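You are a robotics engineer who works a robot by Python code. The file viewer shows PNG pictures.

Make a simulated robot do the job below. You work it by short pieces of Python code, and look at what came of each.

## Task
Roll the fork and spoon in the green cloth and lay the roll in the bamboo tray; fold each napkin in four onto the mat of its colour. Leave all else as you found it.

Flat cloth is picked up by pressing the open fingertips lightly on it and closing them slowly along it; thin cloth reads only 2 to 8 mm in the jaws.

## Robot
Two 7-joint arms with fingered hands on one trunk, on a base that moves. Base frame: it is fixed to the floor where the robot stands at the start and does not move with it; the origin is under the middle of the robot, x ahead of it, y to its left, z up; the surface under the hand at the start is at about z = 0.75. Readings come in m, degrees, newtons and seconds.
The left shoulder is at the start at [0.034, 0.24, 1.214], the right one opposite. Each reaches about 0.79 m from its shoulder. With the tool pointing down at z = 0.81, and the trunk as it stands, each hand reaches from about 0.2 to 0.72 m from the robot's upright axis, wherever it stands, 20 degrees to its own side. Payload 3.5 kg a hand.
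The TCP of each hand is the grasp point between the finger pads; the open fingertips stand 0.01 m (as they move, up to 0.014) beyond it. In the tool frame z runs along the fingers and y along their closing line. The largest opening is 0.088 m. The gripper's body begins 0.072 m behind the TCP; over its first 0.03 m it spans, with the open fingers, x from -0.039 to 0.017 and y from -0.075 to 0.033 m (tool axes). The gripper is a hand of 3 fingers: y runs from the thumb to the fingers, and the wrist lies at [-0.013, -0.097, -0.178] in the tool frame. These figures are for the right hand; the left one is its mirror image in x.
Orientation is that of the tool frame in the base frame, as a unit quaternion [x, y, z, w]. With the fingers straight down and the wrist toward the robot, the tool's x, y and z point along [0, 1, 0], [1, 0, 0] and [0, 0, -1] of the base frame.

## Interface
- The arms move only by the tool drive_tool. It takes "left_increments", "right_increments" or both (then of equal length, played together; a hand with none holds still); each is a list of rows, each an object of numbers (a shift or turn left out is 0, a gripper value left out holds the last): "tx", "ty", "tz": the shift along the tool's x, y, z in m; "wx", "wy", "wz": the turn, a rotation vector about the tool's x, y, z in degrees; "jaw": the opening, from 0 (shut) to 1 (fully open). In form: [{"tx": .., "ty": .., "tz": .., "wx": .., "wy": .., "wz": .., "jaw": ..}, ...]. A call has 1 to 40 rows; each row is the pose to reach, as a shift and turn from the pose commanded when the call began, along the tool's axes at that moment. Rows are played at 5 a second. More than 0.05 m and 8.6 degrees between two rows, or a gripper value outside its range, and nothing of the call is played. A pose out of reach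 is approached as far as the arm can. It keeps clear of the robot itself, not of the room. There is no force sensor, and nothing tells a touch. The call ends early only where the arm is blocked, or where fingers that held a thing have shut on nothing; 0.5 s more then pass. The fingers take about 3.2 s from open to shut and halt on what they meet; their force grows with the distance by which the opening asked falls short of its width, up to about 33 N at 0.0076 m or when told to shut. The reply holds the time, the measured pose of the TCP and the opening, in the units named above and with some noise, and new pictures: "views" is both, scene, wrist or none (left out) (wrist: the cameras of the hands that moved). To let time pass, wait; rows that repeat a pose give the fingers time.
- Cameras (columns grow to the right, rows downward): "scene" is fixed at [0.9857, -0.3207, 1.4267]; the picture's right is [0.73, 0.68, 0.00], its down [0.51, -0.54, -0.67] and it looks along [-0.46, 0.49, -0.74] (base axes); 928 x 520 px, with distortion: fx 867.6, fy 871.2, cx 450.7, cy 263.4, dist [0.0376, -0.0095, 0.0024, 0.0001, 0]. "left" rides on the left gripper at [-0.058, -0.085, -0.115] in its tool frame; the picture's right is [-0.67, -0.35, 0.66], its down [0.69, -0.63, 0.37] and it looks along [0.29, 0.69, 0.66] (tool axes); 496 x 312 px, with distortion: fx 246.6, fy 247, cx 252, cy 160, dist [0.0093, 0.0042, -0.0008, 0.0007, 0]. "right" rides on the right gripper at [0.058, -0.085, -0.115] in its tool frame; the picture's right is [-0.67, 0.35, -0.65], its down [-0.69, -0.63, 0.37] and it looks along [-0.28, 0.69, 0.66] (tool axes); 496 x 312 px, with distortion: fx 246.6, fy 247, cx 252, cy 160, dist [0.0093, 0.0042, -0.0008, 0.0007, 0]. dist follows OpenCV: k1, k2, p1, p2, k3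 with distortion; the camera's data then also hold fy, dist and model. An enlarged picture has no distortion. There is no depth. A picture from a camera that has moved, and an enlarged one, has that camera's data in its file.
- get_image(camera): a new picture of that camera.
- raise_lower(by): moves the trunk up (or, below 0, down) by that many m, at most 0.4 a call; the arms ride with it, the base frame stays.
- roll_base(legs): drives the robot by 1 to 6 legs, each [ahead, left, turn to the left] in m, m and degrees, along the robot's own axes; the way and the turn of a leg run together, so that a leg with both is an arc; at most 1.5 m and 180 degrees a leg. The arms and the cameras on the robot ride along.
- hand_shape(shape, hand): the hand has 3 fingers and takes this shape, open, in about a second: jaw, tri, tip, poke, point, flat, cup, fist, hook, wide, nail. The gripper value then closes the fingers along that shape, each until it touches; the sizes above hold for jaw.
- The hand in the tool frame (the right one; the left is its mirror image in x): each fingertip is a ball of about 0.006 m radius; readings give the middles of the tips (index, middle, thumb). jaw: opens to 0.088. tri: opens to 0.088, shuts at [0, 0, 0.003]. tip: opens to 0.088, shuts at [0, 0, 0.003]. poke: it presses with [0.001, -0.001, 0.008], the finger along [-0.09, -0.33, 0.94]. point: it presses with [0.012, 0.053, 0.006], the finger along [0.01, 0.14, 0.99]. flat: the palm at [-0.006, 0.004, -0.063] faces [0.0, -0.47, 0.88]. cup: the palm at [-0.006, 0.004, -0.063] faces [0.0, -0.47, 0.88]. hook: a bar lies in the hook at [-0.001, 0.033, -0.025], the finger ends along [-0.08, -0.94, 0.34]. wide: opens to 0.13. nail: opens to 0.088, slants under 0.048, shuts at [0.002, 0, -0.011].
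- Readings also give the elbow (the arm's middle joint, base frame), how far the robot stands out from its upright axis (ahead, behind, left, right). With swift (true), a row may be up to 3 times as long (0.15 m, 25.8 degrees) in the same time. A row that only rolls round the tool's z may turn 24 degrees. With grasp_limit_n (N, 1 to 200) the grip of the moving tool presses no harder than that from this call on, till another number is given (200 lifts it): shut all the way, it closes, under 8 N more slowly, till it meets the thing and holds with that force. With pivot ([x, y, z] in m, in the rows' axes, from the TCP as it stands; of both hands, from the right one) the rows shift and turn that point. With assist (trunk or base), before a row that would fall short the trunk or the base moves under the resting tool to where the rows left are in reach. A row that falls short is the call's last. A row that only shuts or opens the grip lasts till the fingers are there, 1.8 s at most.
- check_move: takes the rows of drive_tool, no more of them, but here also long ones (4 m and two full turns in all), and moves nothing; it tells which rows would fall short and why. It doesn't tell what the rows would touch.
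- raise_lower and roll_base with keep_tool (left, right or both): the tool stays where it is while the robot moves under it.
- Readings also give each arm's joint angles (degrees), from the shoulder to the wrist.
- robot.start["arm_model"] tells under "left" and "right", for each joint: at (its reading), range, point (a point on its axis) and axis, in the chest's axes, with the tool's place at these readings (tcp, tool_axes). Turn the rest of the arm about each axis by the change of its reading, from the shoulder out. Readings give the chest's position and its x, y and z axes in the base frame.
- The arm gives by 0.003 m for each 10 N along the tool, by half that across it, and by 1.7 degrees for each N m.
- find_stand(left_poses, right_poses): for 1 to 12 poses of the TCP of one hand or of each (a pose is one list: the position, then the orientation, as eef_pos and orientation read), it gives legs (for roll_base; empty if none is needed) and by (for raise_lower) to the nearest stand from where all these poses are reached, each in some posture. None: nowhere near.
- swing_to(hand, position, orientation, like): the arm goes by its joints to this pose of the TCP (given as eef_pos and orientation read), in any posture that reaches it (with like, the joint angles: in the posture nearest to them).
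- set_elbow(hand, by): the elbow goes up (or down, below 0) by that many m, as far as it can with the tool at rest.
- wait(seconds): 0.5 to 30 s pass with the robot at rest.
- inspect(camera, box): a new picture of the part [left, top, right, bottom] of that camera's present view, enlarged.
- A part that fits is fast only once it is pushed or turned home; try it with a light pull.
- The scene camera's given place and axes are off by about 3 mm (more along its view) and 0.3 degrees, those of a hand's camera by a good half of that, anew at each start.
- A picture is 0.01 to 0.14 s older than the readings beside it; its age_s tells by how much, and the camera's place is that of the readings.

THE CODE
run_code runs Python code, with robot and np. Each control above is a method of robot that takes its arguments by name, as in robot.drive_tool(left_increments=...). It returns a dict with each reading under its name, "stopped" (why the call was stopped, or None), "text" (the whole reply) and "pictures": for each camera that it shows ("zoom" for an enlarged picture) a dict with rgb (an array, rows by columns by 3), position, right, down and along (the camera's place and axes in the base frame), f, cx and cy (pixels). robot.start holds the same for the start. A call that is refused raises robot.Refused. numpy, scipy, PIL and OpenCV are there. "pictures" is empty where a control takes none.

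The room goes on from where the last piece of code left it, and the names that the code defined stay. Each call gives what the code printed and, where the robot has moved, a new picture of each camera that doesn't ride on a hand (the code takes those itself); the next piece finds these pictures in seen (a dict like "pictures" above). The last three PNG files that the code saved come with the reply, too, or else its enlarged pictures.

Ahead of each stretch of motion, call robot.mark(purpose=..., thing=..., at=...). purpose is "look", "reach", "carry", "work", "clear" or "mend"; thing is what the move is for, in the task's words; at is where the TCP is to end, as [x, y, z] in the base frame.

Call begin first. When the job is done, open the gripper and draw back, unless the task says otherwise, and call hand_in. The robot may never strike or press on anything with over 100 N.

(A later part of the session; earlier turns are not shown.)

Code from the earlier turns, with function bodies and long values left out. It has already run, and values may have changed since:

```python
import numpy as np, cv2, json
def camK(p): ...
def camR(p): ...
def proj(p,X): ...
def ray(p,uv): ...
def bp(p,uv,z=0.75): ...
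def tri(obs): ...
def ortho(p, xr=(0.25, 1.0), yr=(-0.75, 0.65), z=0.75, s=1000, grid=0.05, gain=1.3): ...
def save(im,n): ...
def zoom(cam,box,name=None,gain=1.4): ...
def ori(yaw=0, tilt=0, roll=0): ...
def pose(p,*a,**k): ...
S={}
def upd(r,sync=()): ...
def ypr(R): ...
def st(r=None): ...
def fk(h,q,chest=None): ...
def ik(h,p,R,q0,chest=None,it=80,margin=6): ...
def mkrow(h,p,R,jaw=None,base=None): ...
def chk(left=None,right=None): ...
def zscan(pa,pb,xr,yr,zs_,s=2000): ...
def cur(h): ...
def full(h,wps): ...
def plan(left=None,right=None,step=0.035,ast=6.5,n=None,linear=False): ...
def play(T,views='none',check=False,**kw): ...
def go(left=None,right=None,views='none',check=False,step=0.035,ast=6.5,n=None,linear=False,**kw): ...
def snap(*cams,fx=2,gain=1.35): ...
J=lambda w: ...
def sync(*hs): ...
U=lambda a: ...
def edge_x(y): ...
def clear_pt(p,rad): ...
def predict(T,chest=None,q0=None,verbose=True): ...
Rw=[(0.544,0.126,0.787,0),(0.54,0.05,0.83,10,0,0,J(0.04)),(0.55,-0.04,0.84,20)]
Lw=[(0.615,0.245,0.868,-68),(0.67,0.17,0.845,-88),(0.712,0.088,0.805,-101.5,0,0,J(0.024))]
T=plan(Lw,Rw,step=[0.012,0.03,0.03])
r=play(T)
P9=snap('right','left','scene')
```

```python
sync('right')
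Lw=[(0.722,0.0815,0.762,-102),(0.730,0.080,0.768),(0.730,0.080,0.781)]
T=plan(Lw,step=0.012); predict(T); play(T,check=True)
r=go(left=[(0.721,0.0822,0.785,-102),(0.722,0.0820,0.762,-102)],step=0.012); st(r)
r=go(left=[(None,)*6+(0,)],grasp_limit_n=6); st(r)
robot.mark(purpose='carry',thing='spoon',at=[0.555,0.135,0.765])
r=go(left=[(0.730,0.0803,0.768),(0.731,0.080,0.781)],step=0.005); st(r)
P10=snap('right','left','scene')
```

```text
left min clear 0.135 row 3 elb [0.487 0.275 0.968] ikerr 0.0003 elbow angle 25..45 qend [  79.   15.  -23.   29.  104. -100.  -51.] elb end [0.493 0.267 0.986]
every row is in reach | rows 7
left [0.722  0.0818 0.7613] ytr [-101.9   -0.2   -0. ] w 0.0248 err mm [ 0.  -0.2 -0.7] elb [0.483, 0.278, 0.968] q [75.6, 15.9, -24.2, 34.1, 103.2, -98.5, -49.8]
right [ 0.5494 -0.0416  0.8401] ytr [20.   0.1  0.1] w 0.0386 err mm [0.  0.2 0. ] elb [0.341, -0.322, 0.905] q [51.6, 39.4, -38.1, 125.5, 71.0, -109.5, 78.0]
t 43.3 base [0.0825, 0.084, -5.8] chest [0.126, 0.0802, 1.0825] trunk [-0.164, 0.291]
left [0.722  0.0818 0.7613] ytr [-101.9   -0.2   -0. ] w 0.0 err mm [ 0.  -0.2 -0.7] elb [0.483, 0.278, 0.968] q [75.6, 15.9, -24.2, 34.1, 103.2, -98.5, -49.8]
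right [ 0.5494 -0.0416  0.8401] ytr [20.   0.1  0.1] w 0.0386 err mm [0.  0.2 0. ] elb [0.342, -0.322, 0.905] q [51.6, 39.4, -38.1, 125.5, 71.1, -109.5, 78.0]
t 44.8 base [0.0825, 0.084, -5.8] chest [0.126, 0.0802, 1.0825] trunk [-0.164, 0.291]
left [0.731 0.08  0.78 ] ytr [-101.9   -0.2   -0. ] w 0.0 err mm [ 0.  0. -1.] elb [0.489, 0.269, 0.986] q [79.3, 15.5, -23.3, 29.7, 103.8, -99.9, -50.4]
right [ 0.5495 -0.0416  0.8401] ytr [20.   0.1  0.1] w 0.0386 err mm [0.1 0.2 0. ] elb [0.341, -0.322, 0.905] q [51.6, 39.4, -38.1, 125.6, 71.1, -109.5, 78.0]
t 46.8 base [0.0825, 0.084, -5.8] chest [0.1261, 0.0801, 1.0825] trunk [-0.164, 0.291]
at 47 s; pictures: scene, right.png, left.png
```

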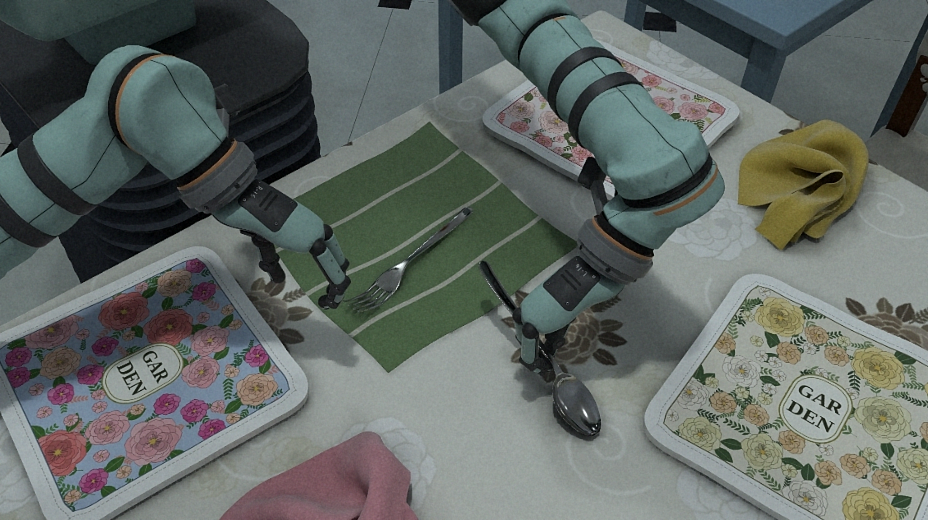

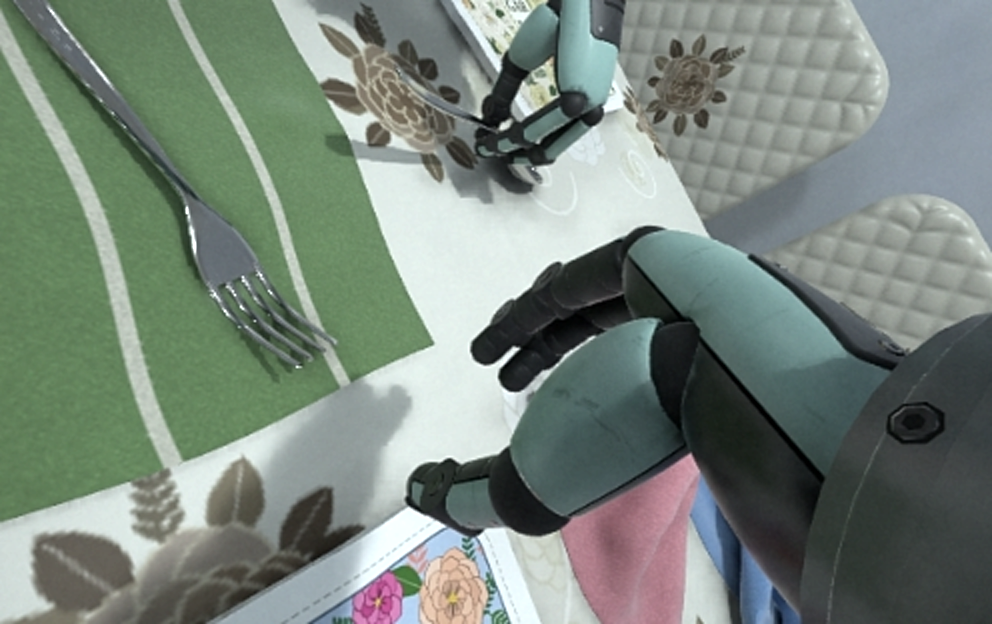

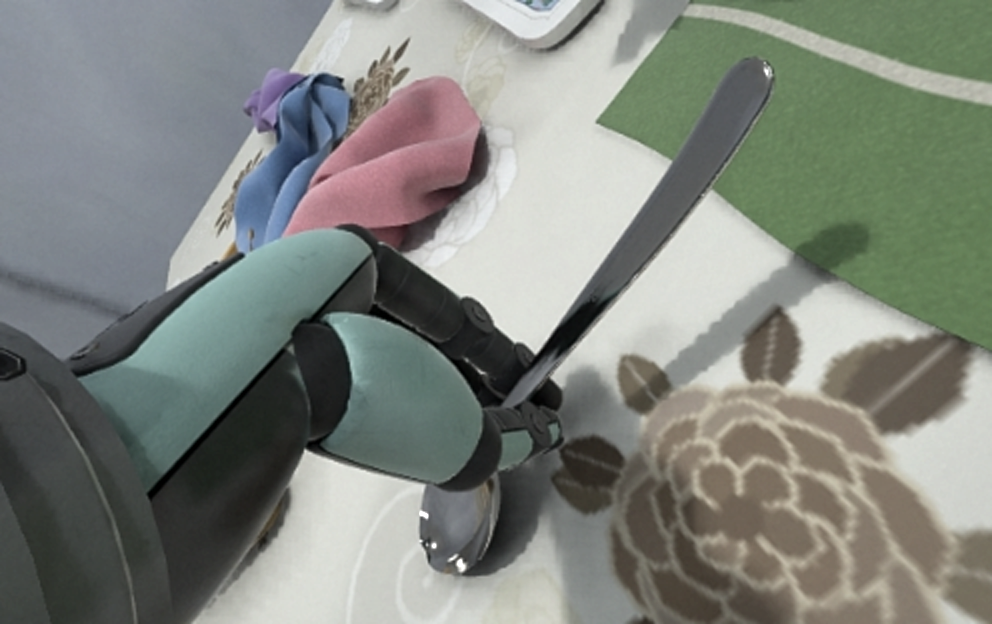

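```python
L=0.058
C=np.array([0.731,0.080])+L*U(-12); Ce=np.array([0.566,0.192])
def trail(C,hd,yaw,z=0.781): p=C+L*U(hd); return (p[0],p[1],z,yaw)
C1=C+0.03*U(165); C2=C1+0.04*U(154)
hd=np.degrees(np.arctan2(*(Ce+[0.008,0]-C2)[::-1])); print(hd)
wps=[trail(C1,161,-106),trail(C2,hd,-114),trail((C2+Ce)/2+[0.004,0],hd,-116,0.783),trail(Ce+[0.012,-0.002],hd+6,-112,0.784)]
for h_ in(180,208,236,262): wps.append(trail(Ce+[0.008*(262-h_)/110,0.001],h_,h_-270+8,0.783))
print(np.array(wps))
T=plan(wps,step=0.016,ast=5.5); predict(T); play(T,check=True)
r=go(wps[:4],step=0.016,ast=5.5); st(r)
P10=snap('right','left','scene')
```

```text
146.42806609167468
[[   0.7039    0.0946    0.781  -106.    ]
 [   0.6745    0.1253    0.781  -114.    ]
 [   0.6001    0.1747    0.783  -116.    ]
 [   0.5266    0.2168    0.784  -112.    ]
 [   0.514     0.193     0.783   -82.    ]
 [   0.5187    0.1658    0.783   -54.    ]
 [   0.5355    0.1449    0.783   -26.    ]
 [   0.5579    0.1356    0.783     0.    ]]
left min clear 0.007 row 39 elb [0.308 0.325 0.794] ikerr 0.0003 elbow angle 40..130 qend [  29.   10.  -26.  123.   39. -131.   85.] elb end [0.308 0.325 0.794]
every row is in reach | rows 40
left [0.5261 0.2174 0.7835] ytr [-112.    -0.1   -0.1] w 0.0 err mm [-0.5  0.6 -0.5] elb [0.36, 0.479, 0.882] q [36.5, 44.0, -18.9, 108.5, 123.3, -114.2, -22.4]
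right [ 0.5494 -0.041   0.8402] ytr [20.   0.1  0.1] w 0.0386 err mm [0.  0.8 0.1] elb [0.342, -0.322, 0.905] q [51.7, 39.4, -38.1, 125.4, 71.1, -109.4, 77.9]
t 51.4 base [0.0825, 0.084, -5.8] chest [0.1254, 0.0811, 1.0823] trunk [-0.164, 0.291]
at 51 s; pictures: scene, right.png, left.png
```

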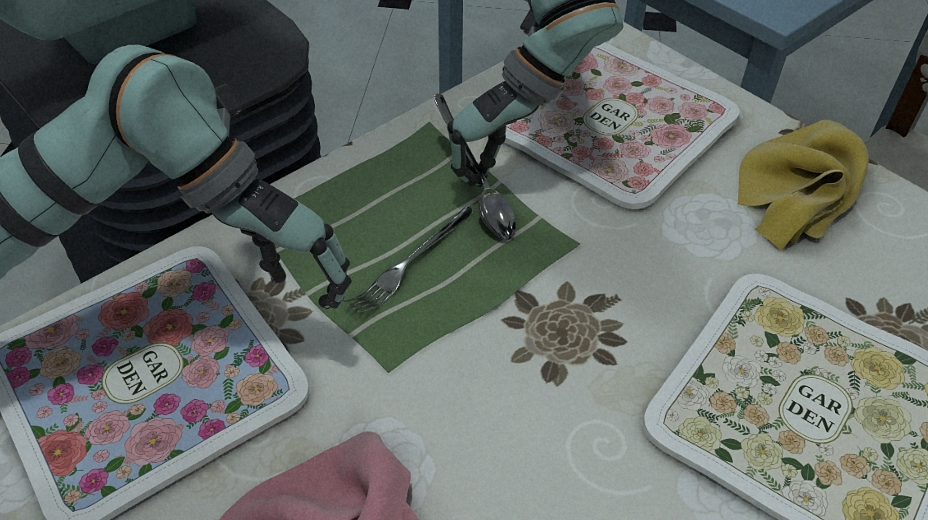

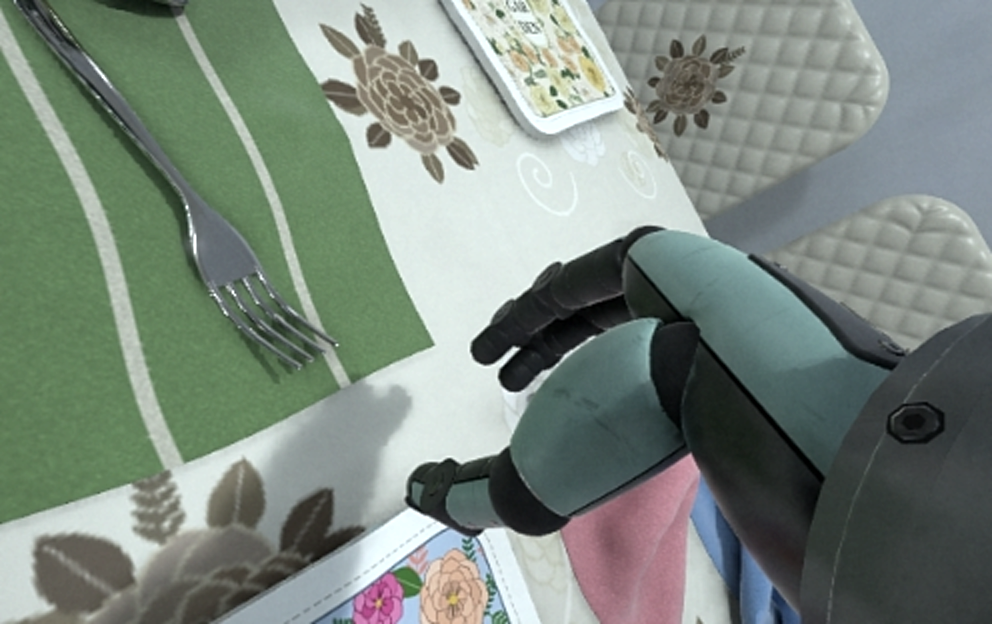

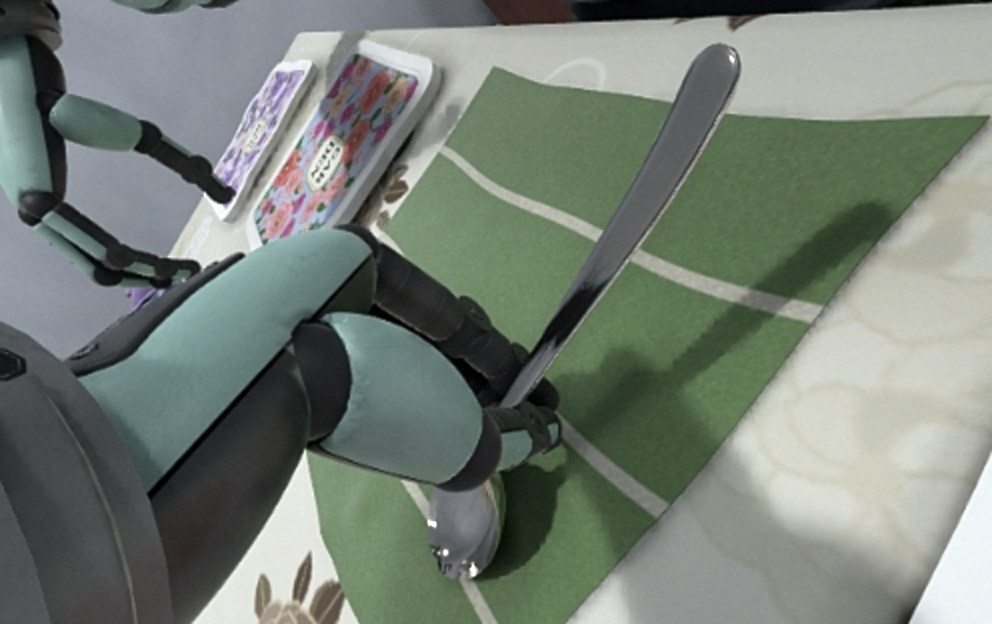

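```python
r=upd(robot.raise_lower(by=0.10,keep_tool='both'),('left','right')); st(r)
T=plan(wps[4:],step=0.016,ast=5.5); predict(T); rr=play(T,check=True)
if 'every row is in reach' in rr['text']:
    r=play(T); st(r)
P10=snap('right','left','scene')
save(np.hstack([ortho(P10[c],(0.46,0.68),(-0.05,0.28),0.757,2000,0.02) for c in('scene','left')]),'o.png')
```

```text
left [0.5265 0.2176 0.7827] ytr [-112.1   -0.1   -0.1] w 0.0 err mm [0. 0. 0.] elb [0.315, 0.43, 0.951] q [28.8, 30.0, -20.3, 85.9, 108.3, -111.1, -43.5]
right [ 0.5499 -0.0413  0.8388] ytr [20.1 -0.1 -0.1] w 0.0387 err mm [0. 0. 0.] elb [0.279, -0.305, 0.981] q [38.8, 34.2, -45.8, 107.8, 51.3, -84.3, 60.4]
t 53.6 base [0.0825, 0.084, -5.8] chest [0.0883, 0.0849, 1.1861] trunk [-0.264, 0.191]
left min clear 0.120 row 18 elb [0.205 0.311 0.885] ikerr 0.0000 elbow angle 88..109 qend [ 13.  -8. -15. 102.   6. -90.  49.] elb end [0.206 0.26  0.891]
every row is in reach | rows 23
left [0.5577 0.1344 0.7841] ytr [-0.1 -0.1 -0.1] w 0.0 err mm [-0.2 -1.2  1.1] elb [0.262, 0.349, 0.905] q [20.9, 12.3, -32.0, 102.5, 22.4, -97.6, 75.1]
right [ 0.5495 -0.0417  0.8397] ytr [20.1 -0.   0. ] w 0.0387 err mm [-0.4 -0.4  0.9] elb [0.278, -0.305, 0.983] q [38.7, 34.1, -45.9, 107.5, 51.1, -84.0, 60.2]
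t 58.7 base [0.0825, 0.084, -5.8] chest [0.0872, 0.0841, 1.1883] trunk [-0.264, 0.191]
at 59 s; pictures: scene, right.png, left.png, o.png
```

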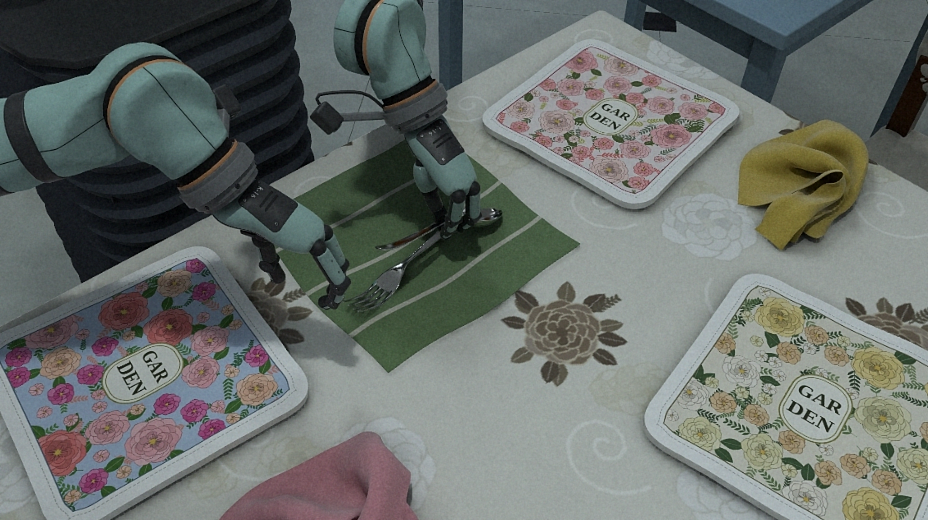

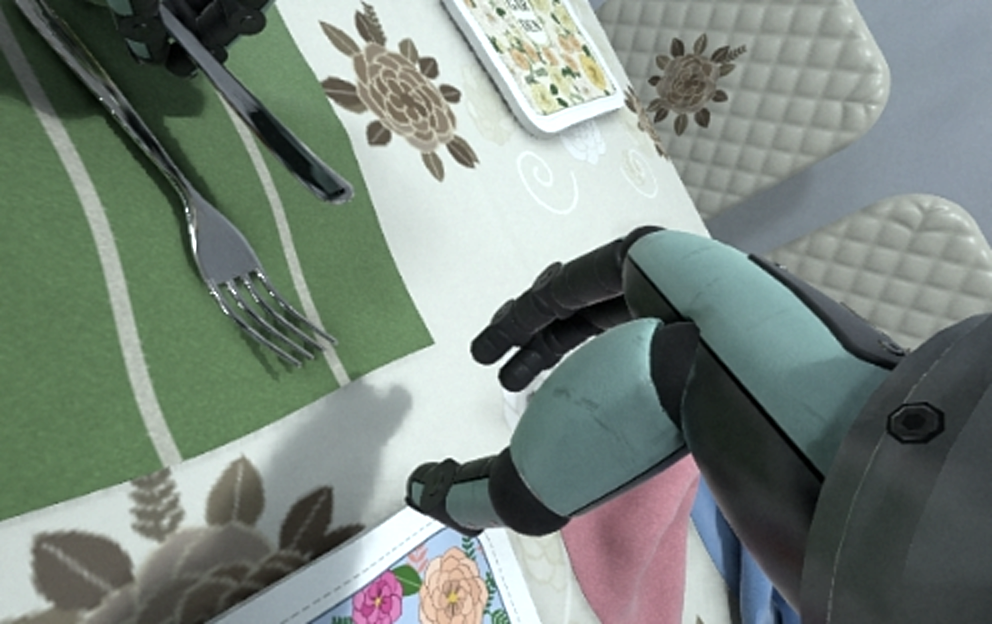

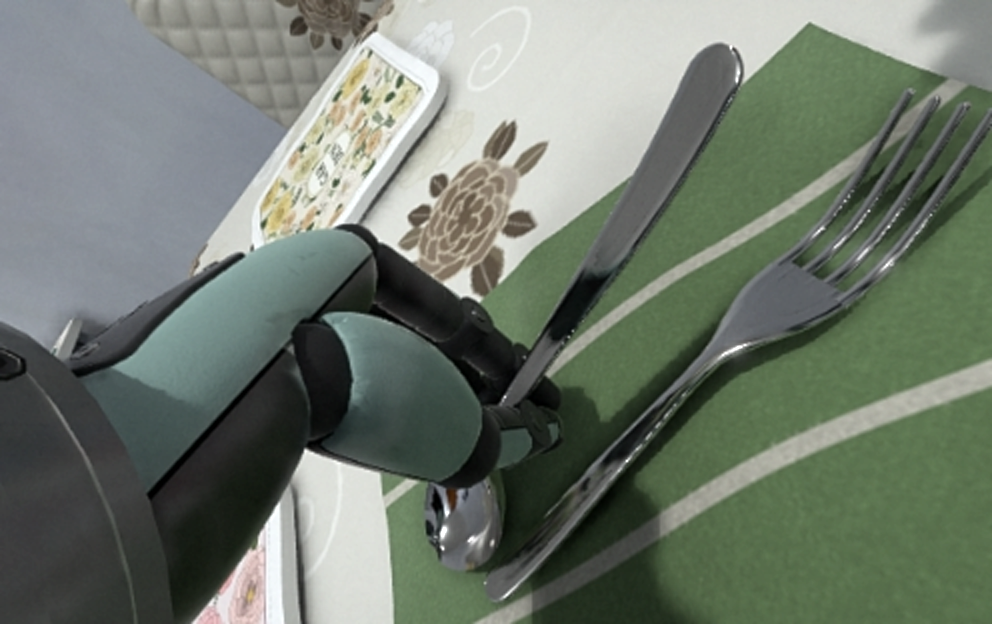

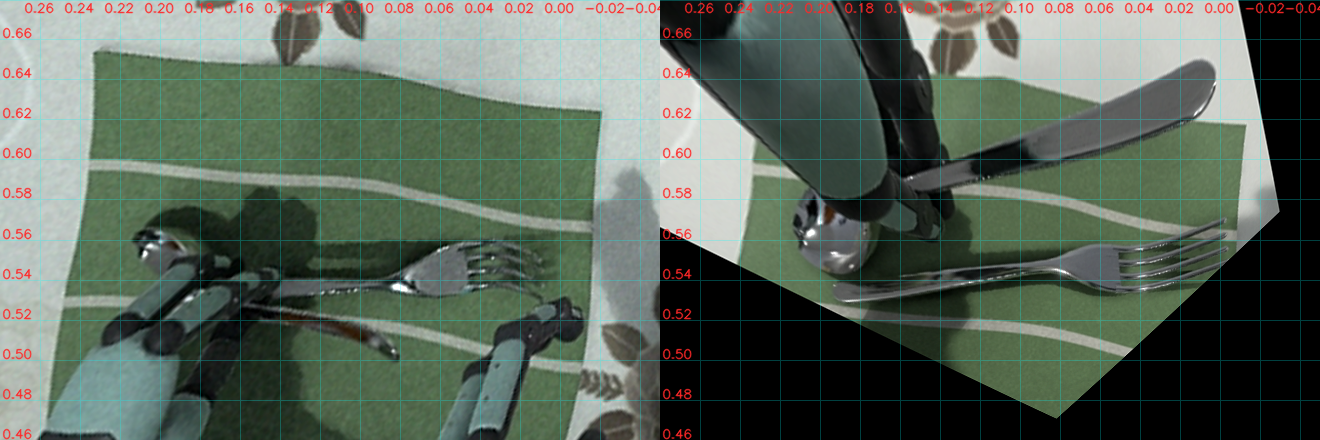

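```python
print(tri([(P10['left'],(364,22)),(P10['right'],(175,98)),(P10['scene'],(377,248))]))
r=go(left=[(0.559,0.132,0.767,0)],step=0.005)
robot.mark(purpose='clear',thing='spoon',at=[0.60,0.17,0.81])
r=go(left=[(None,)*6+(J(0.016),)])
r=go(left=[(0.559,0.132,0.785,0),(0.585,0.165,0.815,-6,0,0,J(0.04))],step=[0.01,0.025]); st(r)
P11=snap('right','left','scene')
save(np.hstack([ortho(P11[c],(0.34,0.68),(-0.05,0.30),0.753,2000,0.02) for c in('scene','left')]),'o.png')
```

```text
(array([0.5554, 0.0389, 0.8296]), [4.41947974250866, 1.628468785367857, 1.4916577910453623])
left [0.5849 0.1652 0.8166] ytr [-5.8 -0.2 -0.1] w 0.0387 err mm [-0.1  0.2  1.6] elb [0.284, 0.374, 0.917] q [24.1, 17.7, -26.5, 105.1, 33.2, -98.2, 66.5]
right [ 0.5495 -0.0412  0.8398] ytr [20.1 -0.1 -0.1] w 0.0387 err mm [-0.4  0.1  1. ] elb [0.278, -0.305, 0.982] q [38.7, 34.1, -45.9, 107.6, 51.1, -84.1, 60.3]
t 62.5 base [0.0825, 0.084, -5.8] chest [0.0875, 0.0848, 1.1879] trunk [-0.264, 0.191]
at 62 s; pictures: scene, right.png, left.png, o.png
```

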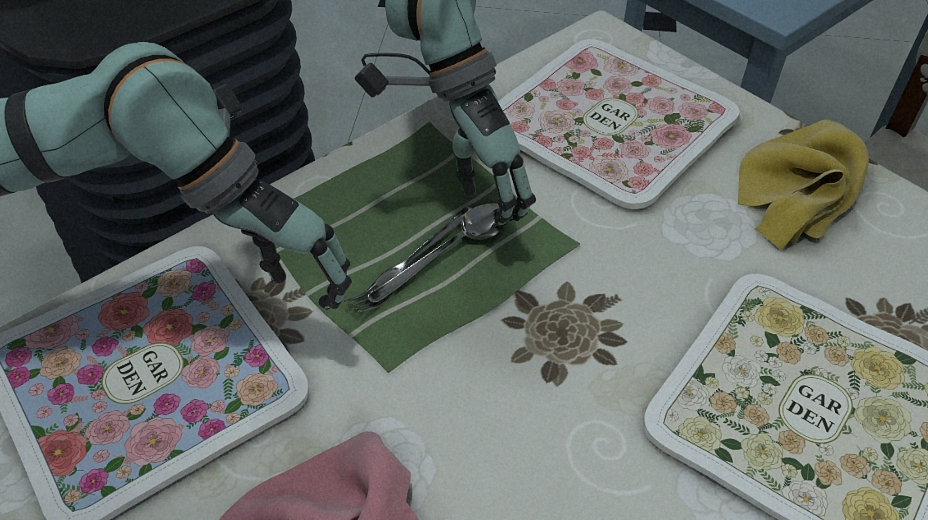

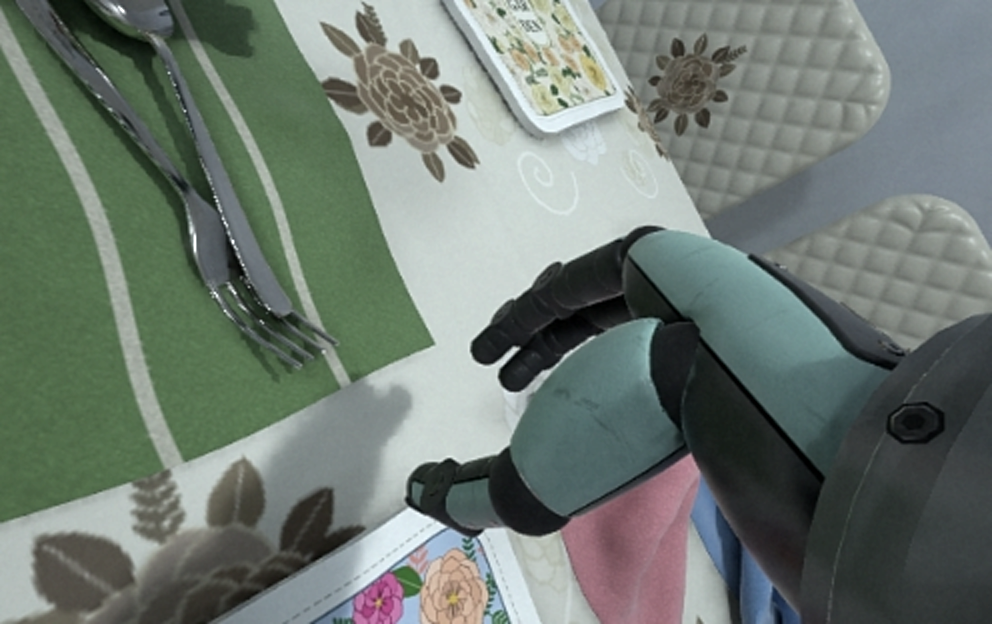

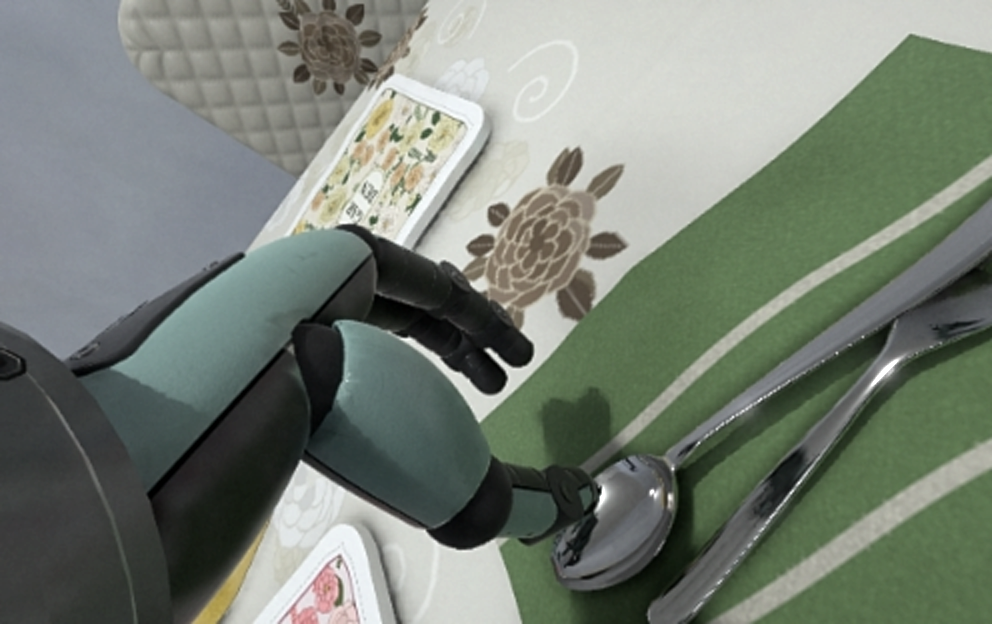

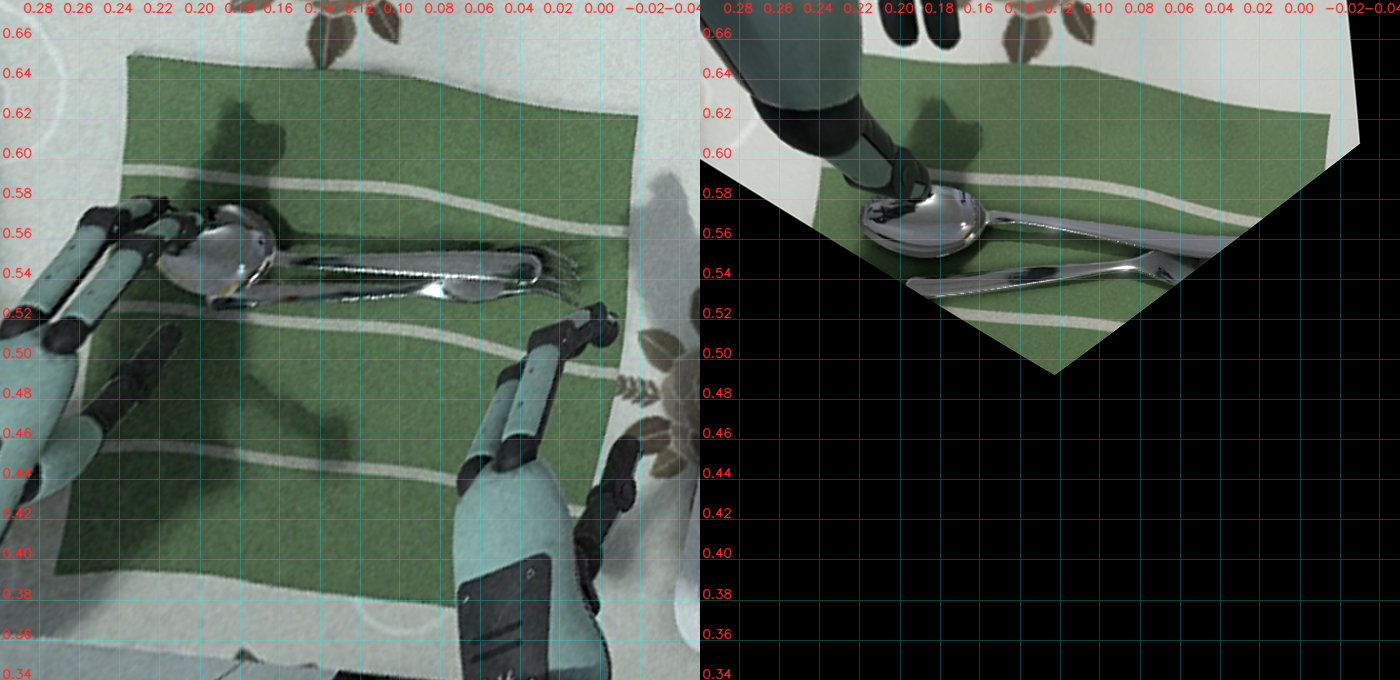

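```python
sync('left','right')
robot.mark(purpose='reach',thing='green cloth',at=[0.622,0.214,0.759])
o=J(0.036)
Lw=[(0.620,0.212,0.785,-10,0,0,o),(0.622,0.214,0.7592)]
Rw=[(0.594,0.004,0.785,-3,0,0,o),(0.596,0.005,0.7592)]
T=plan(Lw,Rw,step=[0.025,0.008]); predict(T); rr=play(T,check=True)
if 'every row is in reach' in rr['text']:
    r=play(T); st(r); print(S['left_fingertips'],S['right_fingertips'])
    robot.mark(purpose='work',thing='green cloth',at=[0.622,0.214,0.759])
    r=go([(None,)*6+(0,)],[(None,)*6+(0,)],n=[8],grasp_limit_n=15); st(r); print(S['left_fingertips'],S['right_fingertips'])
P12=snap('right','left','scene'); z=zoom('scene',[300,160,620,400],'z1.png')
```

```text
left min clear 0.124 row 0 elb [0.29  0.387 0.922] ikerr 0.0002 elbow angle 91..103 qend [ 25.  25. -27.  91.  34. -75.  53.] elb end [0.295 0.41  0.932]
right min clear 0.132 row 8 elb [ 0.299 -0.209  0.954] ikerr 0.0003 elbow angle 81..102 qend [ 41.  15. -50.  81.  29. -82.  81.] elb end [ 0.299 -0.209  0.954]
every row is in reach | rows 9
left [0.622  0.2141 0.7601] ytr [-9.9  0.4  0.3] w 0.037 err mm [-0.   0.1  0.9] elb [0.292, 0.409, 0.931] q [24.7, 25.0, -26.9, 91.8, 32.9, -75.6, 52.9]
right [0.5959 0.005  0.7607] ytr [-3.1  0.2  0. ] w 0.037 err mm [-0.1 -0.   1.5] elb [0.295, -0.208, 0.953] q [40.5, 14.7, -49.1, 81.4, 29.0, -83.1, 80.9]
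t 64.7 base [0.0825, 0.084, -5.8] chest [0.0867, 0.0852, 1.188] trunk [-0.264, 0.191]
[[-0.0051, 0.0253, 0.0029], [0.0084, 0.0243, 0.0027], [-0.0006, -0.0256, 0.0022]] [[0.0049, 0.024, 0.0029], [-0.0096, 0.0245, 0.003], [0.0005, -0.0241, 0.0027]]
left [0.6219 0.2143 0.7595] ytr [-10.    0.3   0.4] w 0.0 err mm [-0.1  0.3  0.3] elb [0.292, 0.409, 0.931] q [24.7, 25.0, -26.9, 91.8, 32.9, -75.5, 52.9]
right [0.5968 0.0054 0.7608] ytr [-3.1  0.2  0. ] w 0.0 err mm [0.8 0.4 1.6] elb [0.296, -0.207, 0.953] q [40.7, 14.6, -49.1, 81.2, 29.0, -83.0, 80.8]
t 68.2 base [0.0825, 0.084, -5.8] chest [0.0869, 0.0853, 1.188] trunk [-0.264, 0.191]
[[-0.005, 0.0055, 0.0029], [0.0083, 0.0035, 0.0031], [0.0003, -0.0032, 0.0016]] [[0.005, 0.0051, 0.0047], [-0.0088, 0.0045, 0.0033], [-0.0002, -0.0042, 0.003]]
at 71 s; pictures: scene, right.png, left.png, z1.png
```

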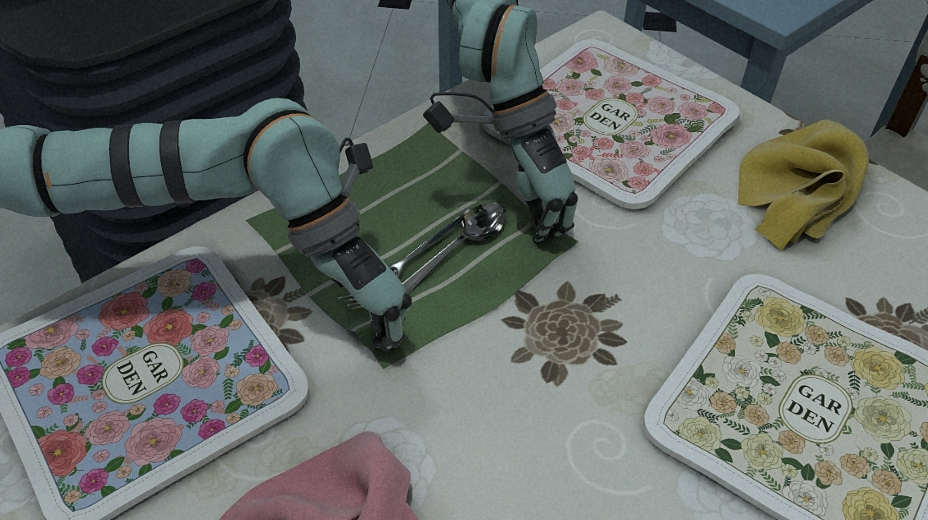

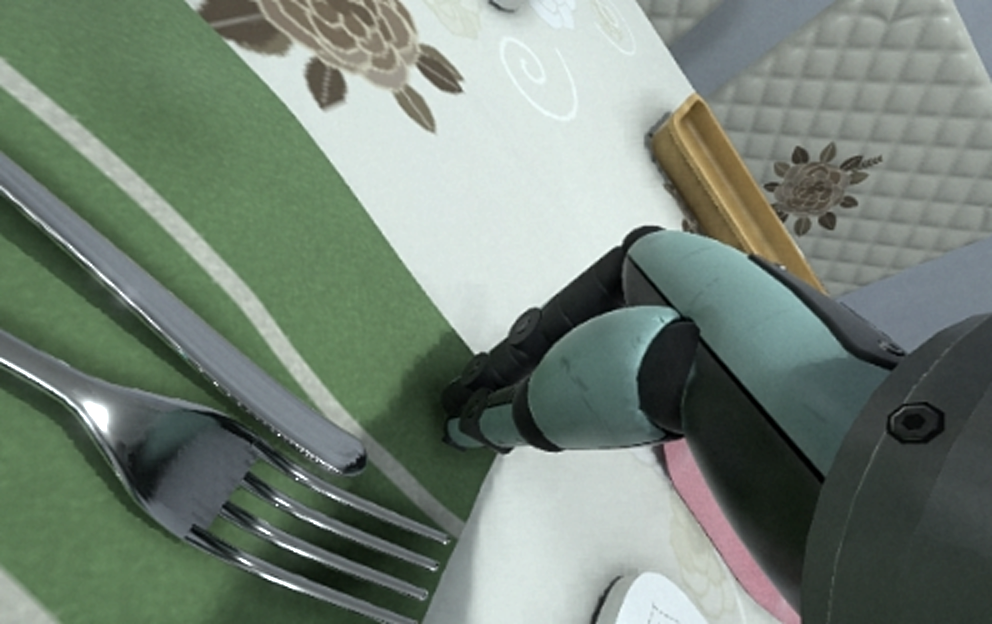

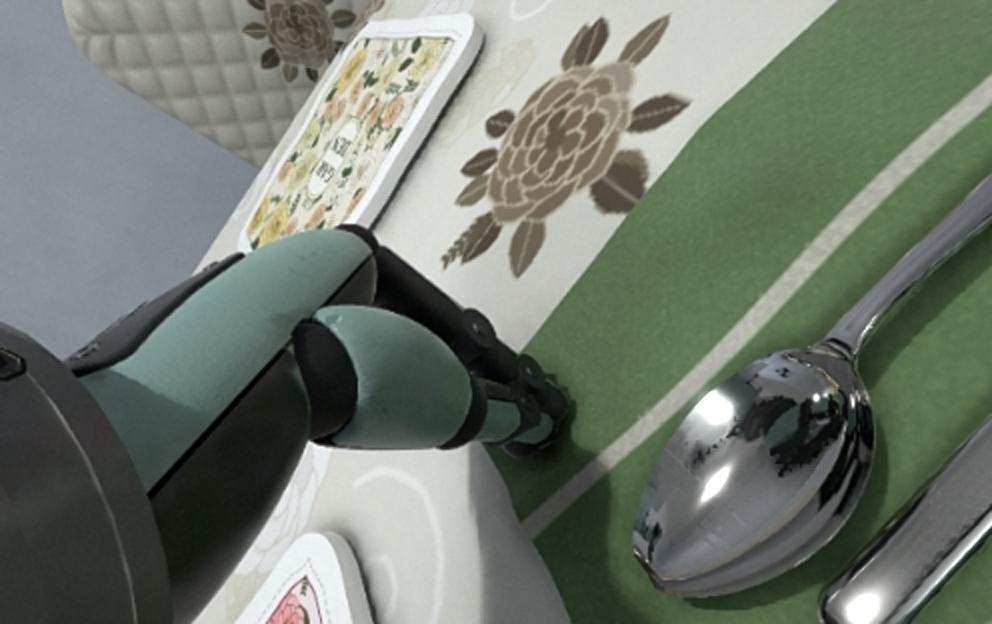

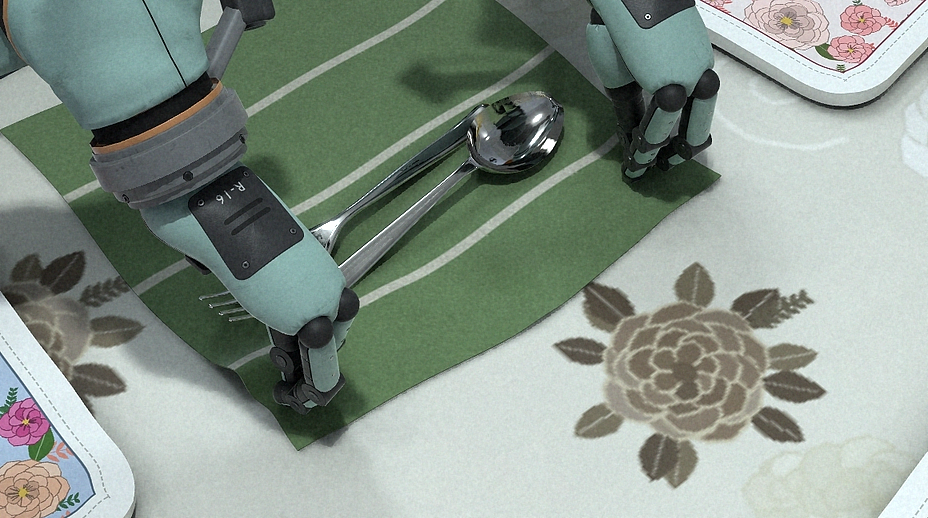

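```python
robot.mark(purpose='mend',thing='green cloth',at=[0.622,0.214,0.756])
o=J(0.040)
r=go([(0.620,0.212,0.768,-10,0,0,o)],[(0.594,0.005,0.768,-3,0,0,o)],n=[7]); st(r)
r=go([(0.620,0.212,0.756)],[(0.594,0.005,0.7565)],n=[4]); st(r); print(S['left_fingertips'],S['right_fingertips'])
P12=snap('right','left','scene')
save(np.hstack([ortho(P12[c],(0.48,0.70),(-0.05,0.28),0.752,2000,0.02) for c in('scene',)]),'o.png')
```

```text
left [0.6202 0.2116 0.7671] ytr [-10.    0.3   0.4] w 0.0355 err mm [ 0.2 -0.4 -0.9] elb [0.291, 0.409, 0.931] q [24.7, 24.8, -26.5, 93.4, 33.6, -77.7, 53.6]
right [0.5944 0.0052 0.7679] ytr [-3.1 -0.   0. ] w 0.0356 err mm [ 0.4  0.2 -0.1] elb [0.295, -0.209, 0.952] q [40.3, 14.8, -48.4, 83.2, 29.8, -85.1, 81.0]
t 73.4 base [0.0825, 0.084, -5.8] chest [0.0875, 0.0851, 1.1879] trunk [-0.264, 0.191]
left [0.6203 0.2115 0.7599] ytr [-9.9  0.4  0.3] w 0.0396 err mm [ 0.3 -0.5  3.9] elb [0.291, 0.407, 0.93] q [24.7, 24.5, -27.0, 91.6, 32.5, -75.6, 53.0]
right [0.5939 0.0051 0.7602] ytr [-3.1  0.2 -0.1] w 0.0398 err mm [-0.1  0.1  3.7] elb [0.294, -0.207, 0.952] q [40.2, 14.5, -49.0, 81.4, 28.5, -82.9, 80.7]
t 74.6 base [0.0825, 0.084, -5.8] chest [0.0849, 0.0851, 1.1882] trunk [-0.264, 0.191]
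[[-0.0051, 0.026, 0.0038], [0.0092, 0.0257, 0.0039], [0.0012, -0.0269, 0.0013]] [[0.0053, 0.0255, 0.0024], [-0.0093, 0.0258, 0.0028], [-0.001, -0.0263, 0.0024]]
at 75 s; pictures: scene, right.png, left.png, o.png
```

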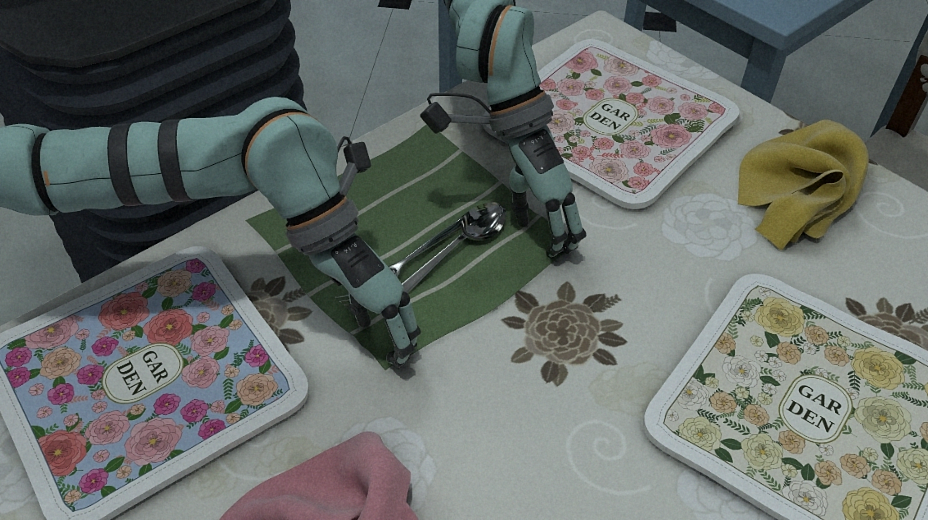

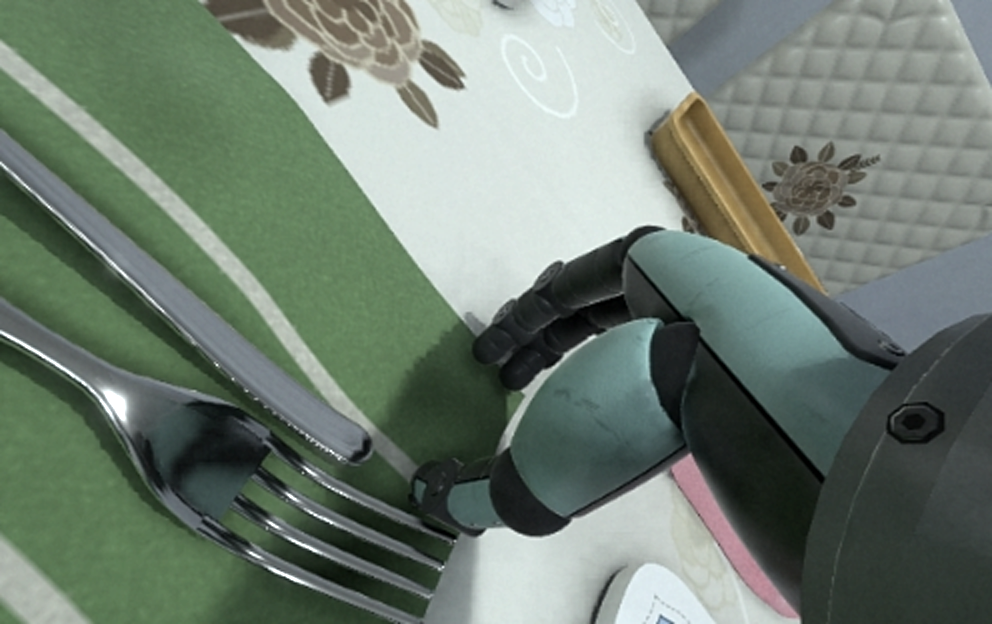

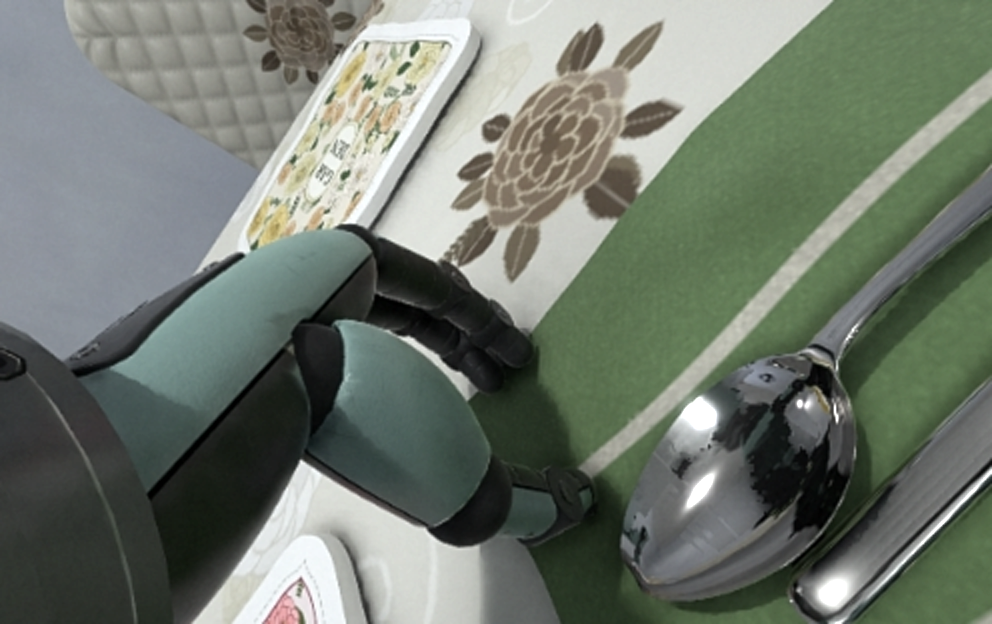

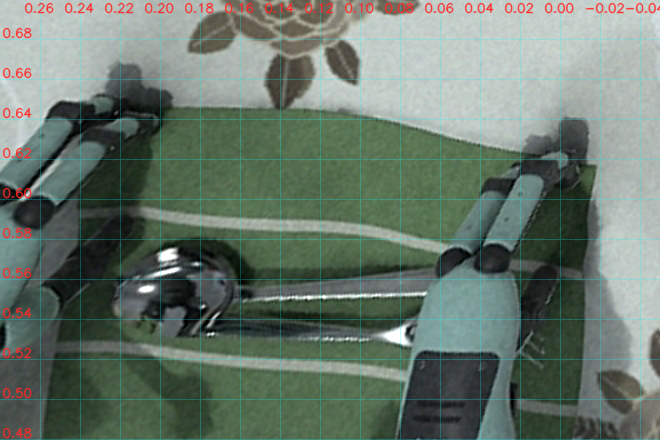

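```python
robot.mark(purpose='work',thing='green cloth',at=[0.620,0.212,0.757])
r=go([(0.620,0.212,0.757,-10,1.2,0,J(0.036)),(None,)*6+(J(0.018),)],[(0.594,0.005,0.7572,-3,1.2,0,J(0.036)),(None,)*6+(J(0.018),)],n=[1,6],linear=True); st(r); print(S['left_fingertips'],S['right_fingertips'])
P12=snap('right','left','scene'); z=zoom('scene',[300,160,620,400],'z1.png')
```

```text
left [0.6207 0.2113 0.7598] ytr [-9.9  1.7  0.1] w 0.0167 err mm [ 0.7 -0.7  2.8] elb [0.288, 0.409, 0.929] q [24.0, 24.7, -27.1, 92.2, 31.0, -74.0, 53.1]
right [0.594  0.0055 0.7602] ytr [-3.   1.2 -0. ] w 0.017 err mm [0.  0.5 3. ] elb [0.294, -0.21, 0.953] q [40.4, 15.2, -50.3, 82.0, 27.8, -82.3, 82.0]
t 78.0 base [0.0825, 0.084, -5.8] chest [0.0857, 0.085, 1.1883] trunk [-0.264, 0.191]
[[-0.0053, 0.0155, 0.0024], [0.0094, 0.0143, 0.0024], [-0.0002, -0.0133, 0.0017]] [[0.0058, 0.0144, 0.003], [-0.0089, 0.0148, 0.0029], [0.0002, -0.0135, 0.0024]]
at 78 s; pictures: scene, right.png, left.png, z1.png
```

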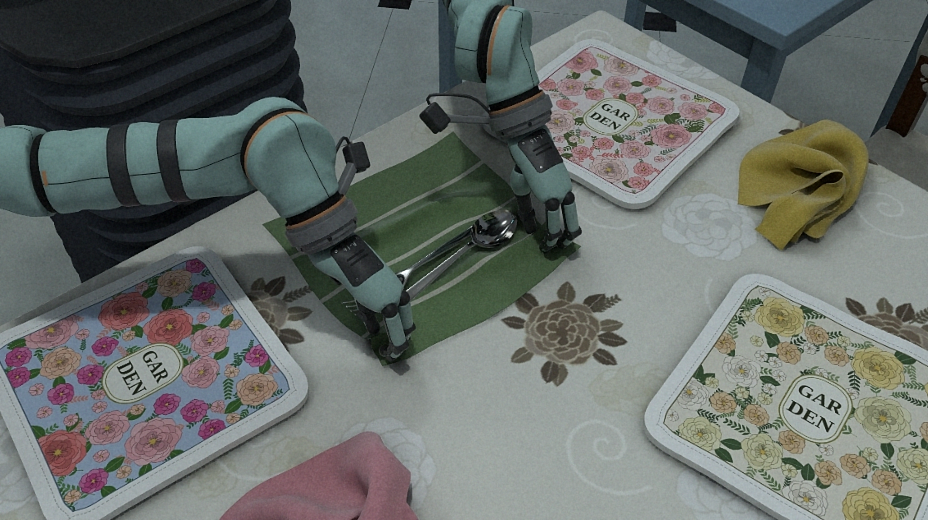

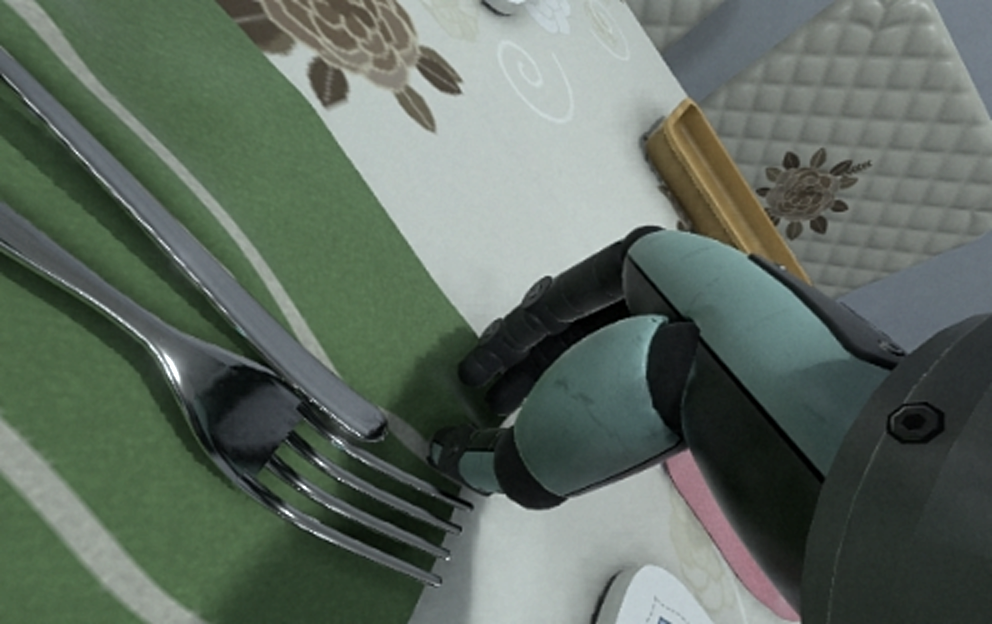

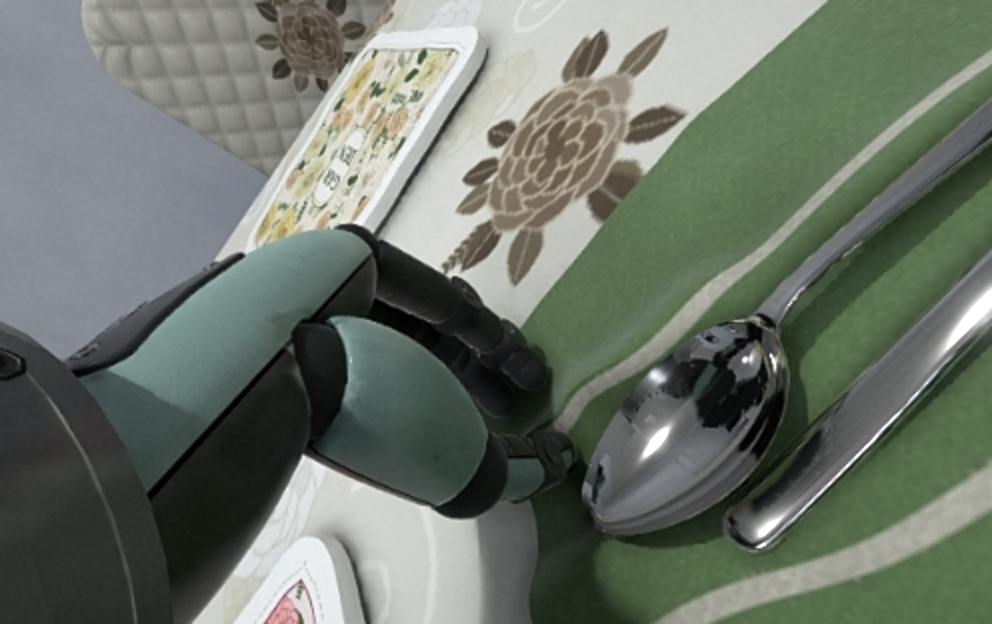

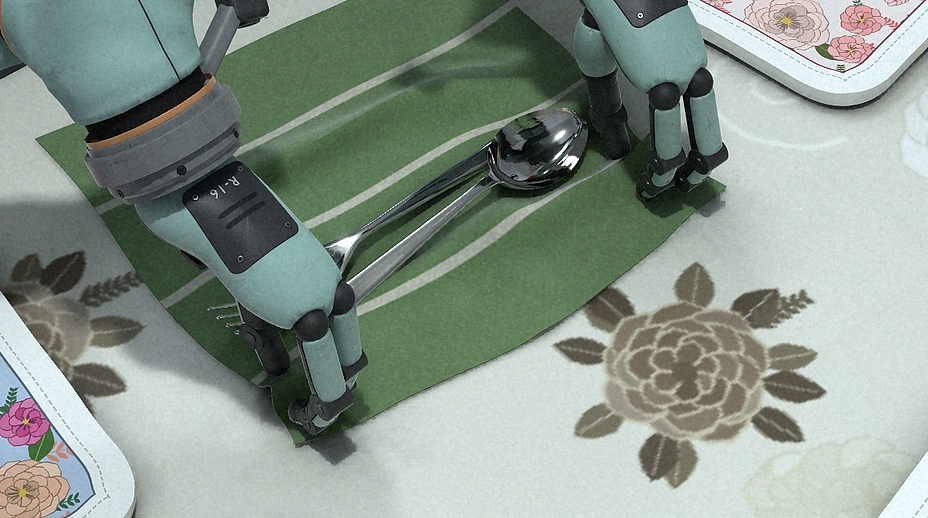

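```python
r=go([(None,)*6+(0,)],[(None,)*6+(0,)],n=[6],linear=True); st(r); print(S['left_fingertips'],S['right_fingertips'])
P12=snap('right','left','scene'); z=zoom('scene',[300,160,620,400],'z1.png')
```

```text
left [0.6201 0.2117 0.7589] ytr [-9.9  1.7  0.1] w 0.0067 err mm [ 0.1 -0.3  1.9] elb [0.287, 0.409, 0.929] q [23.9, 24.7, -27.2, 92.2, 31.0, -73.9, 53.1]
right [0.5934 0.0061 0.7595] ytr [-2.9  1.1  0. ] w 0.0056 err mm [-0.6  1.1  2.3] elb [0.294, -0.21, 0.953] q [40.3, 15.2, -50.3, 81.9, 27.7, -82.2, 82.0]
t 80.4 base [0.0825, 0.084, -5.8] chest [0.0856, 0.0853, 1.1882] trunk [-0.264, 0.191]
[[-0.0044, 0.0052, 0.0019], [0.0093, 0.0071, 0.0011], [-0.0011, -0.0044, 0.0011]] [[0.0038, 0.0058, 0.0018], [-0.0104, 0.005, 0.002], [0.0003, -0.004, -0.0002]]
at 80 s; pictures: scene, right.png, left.png, z1.png
```

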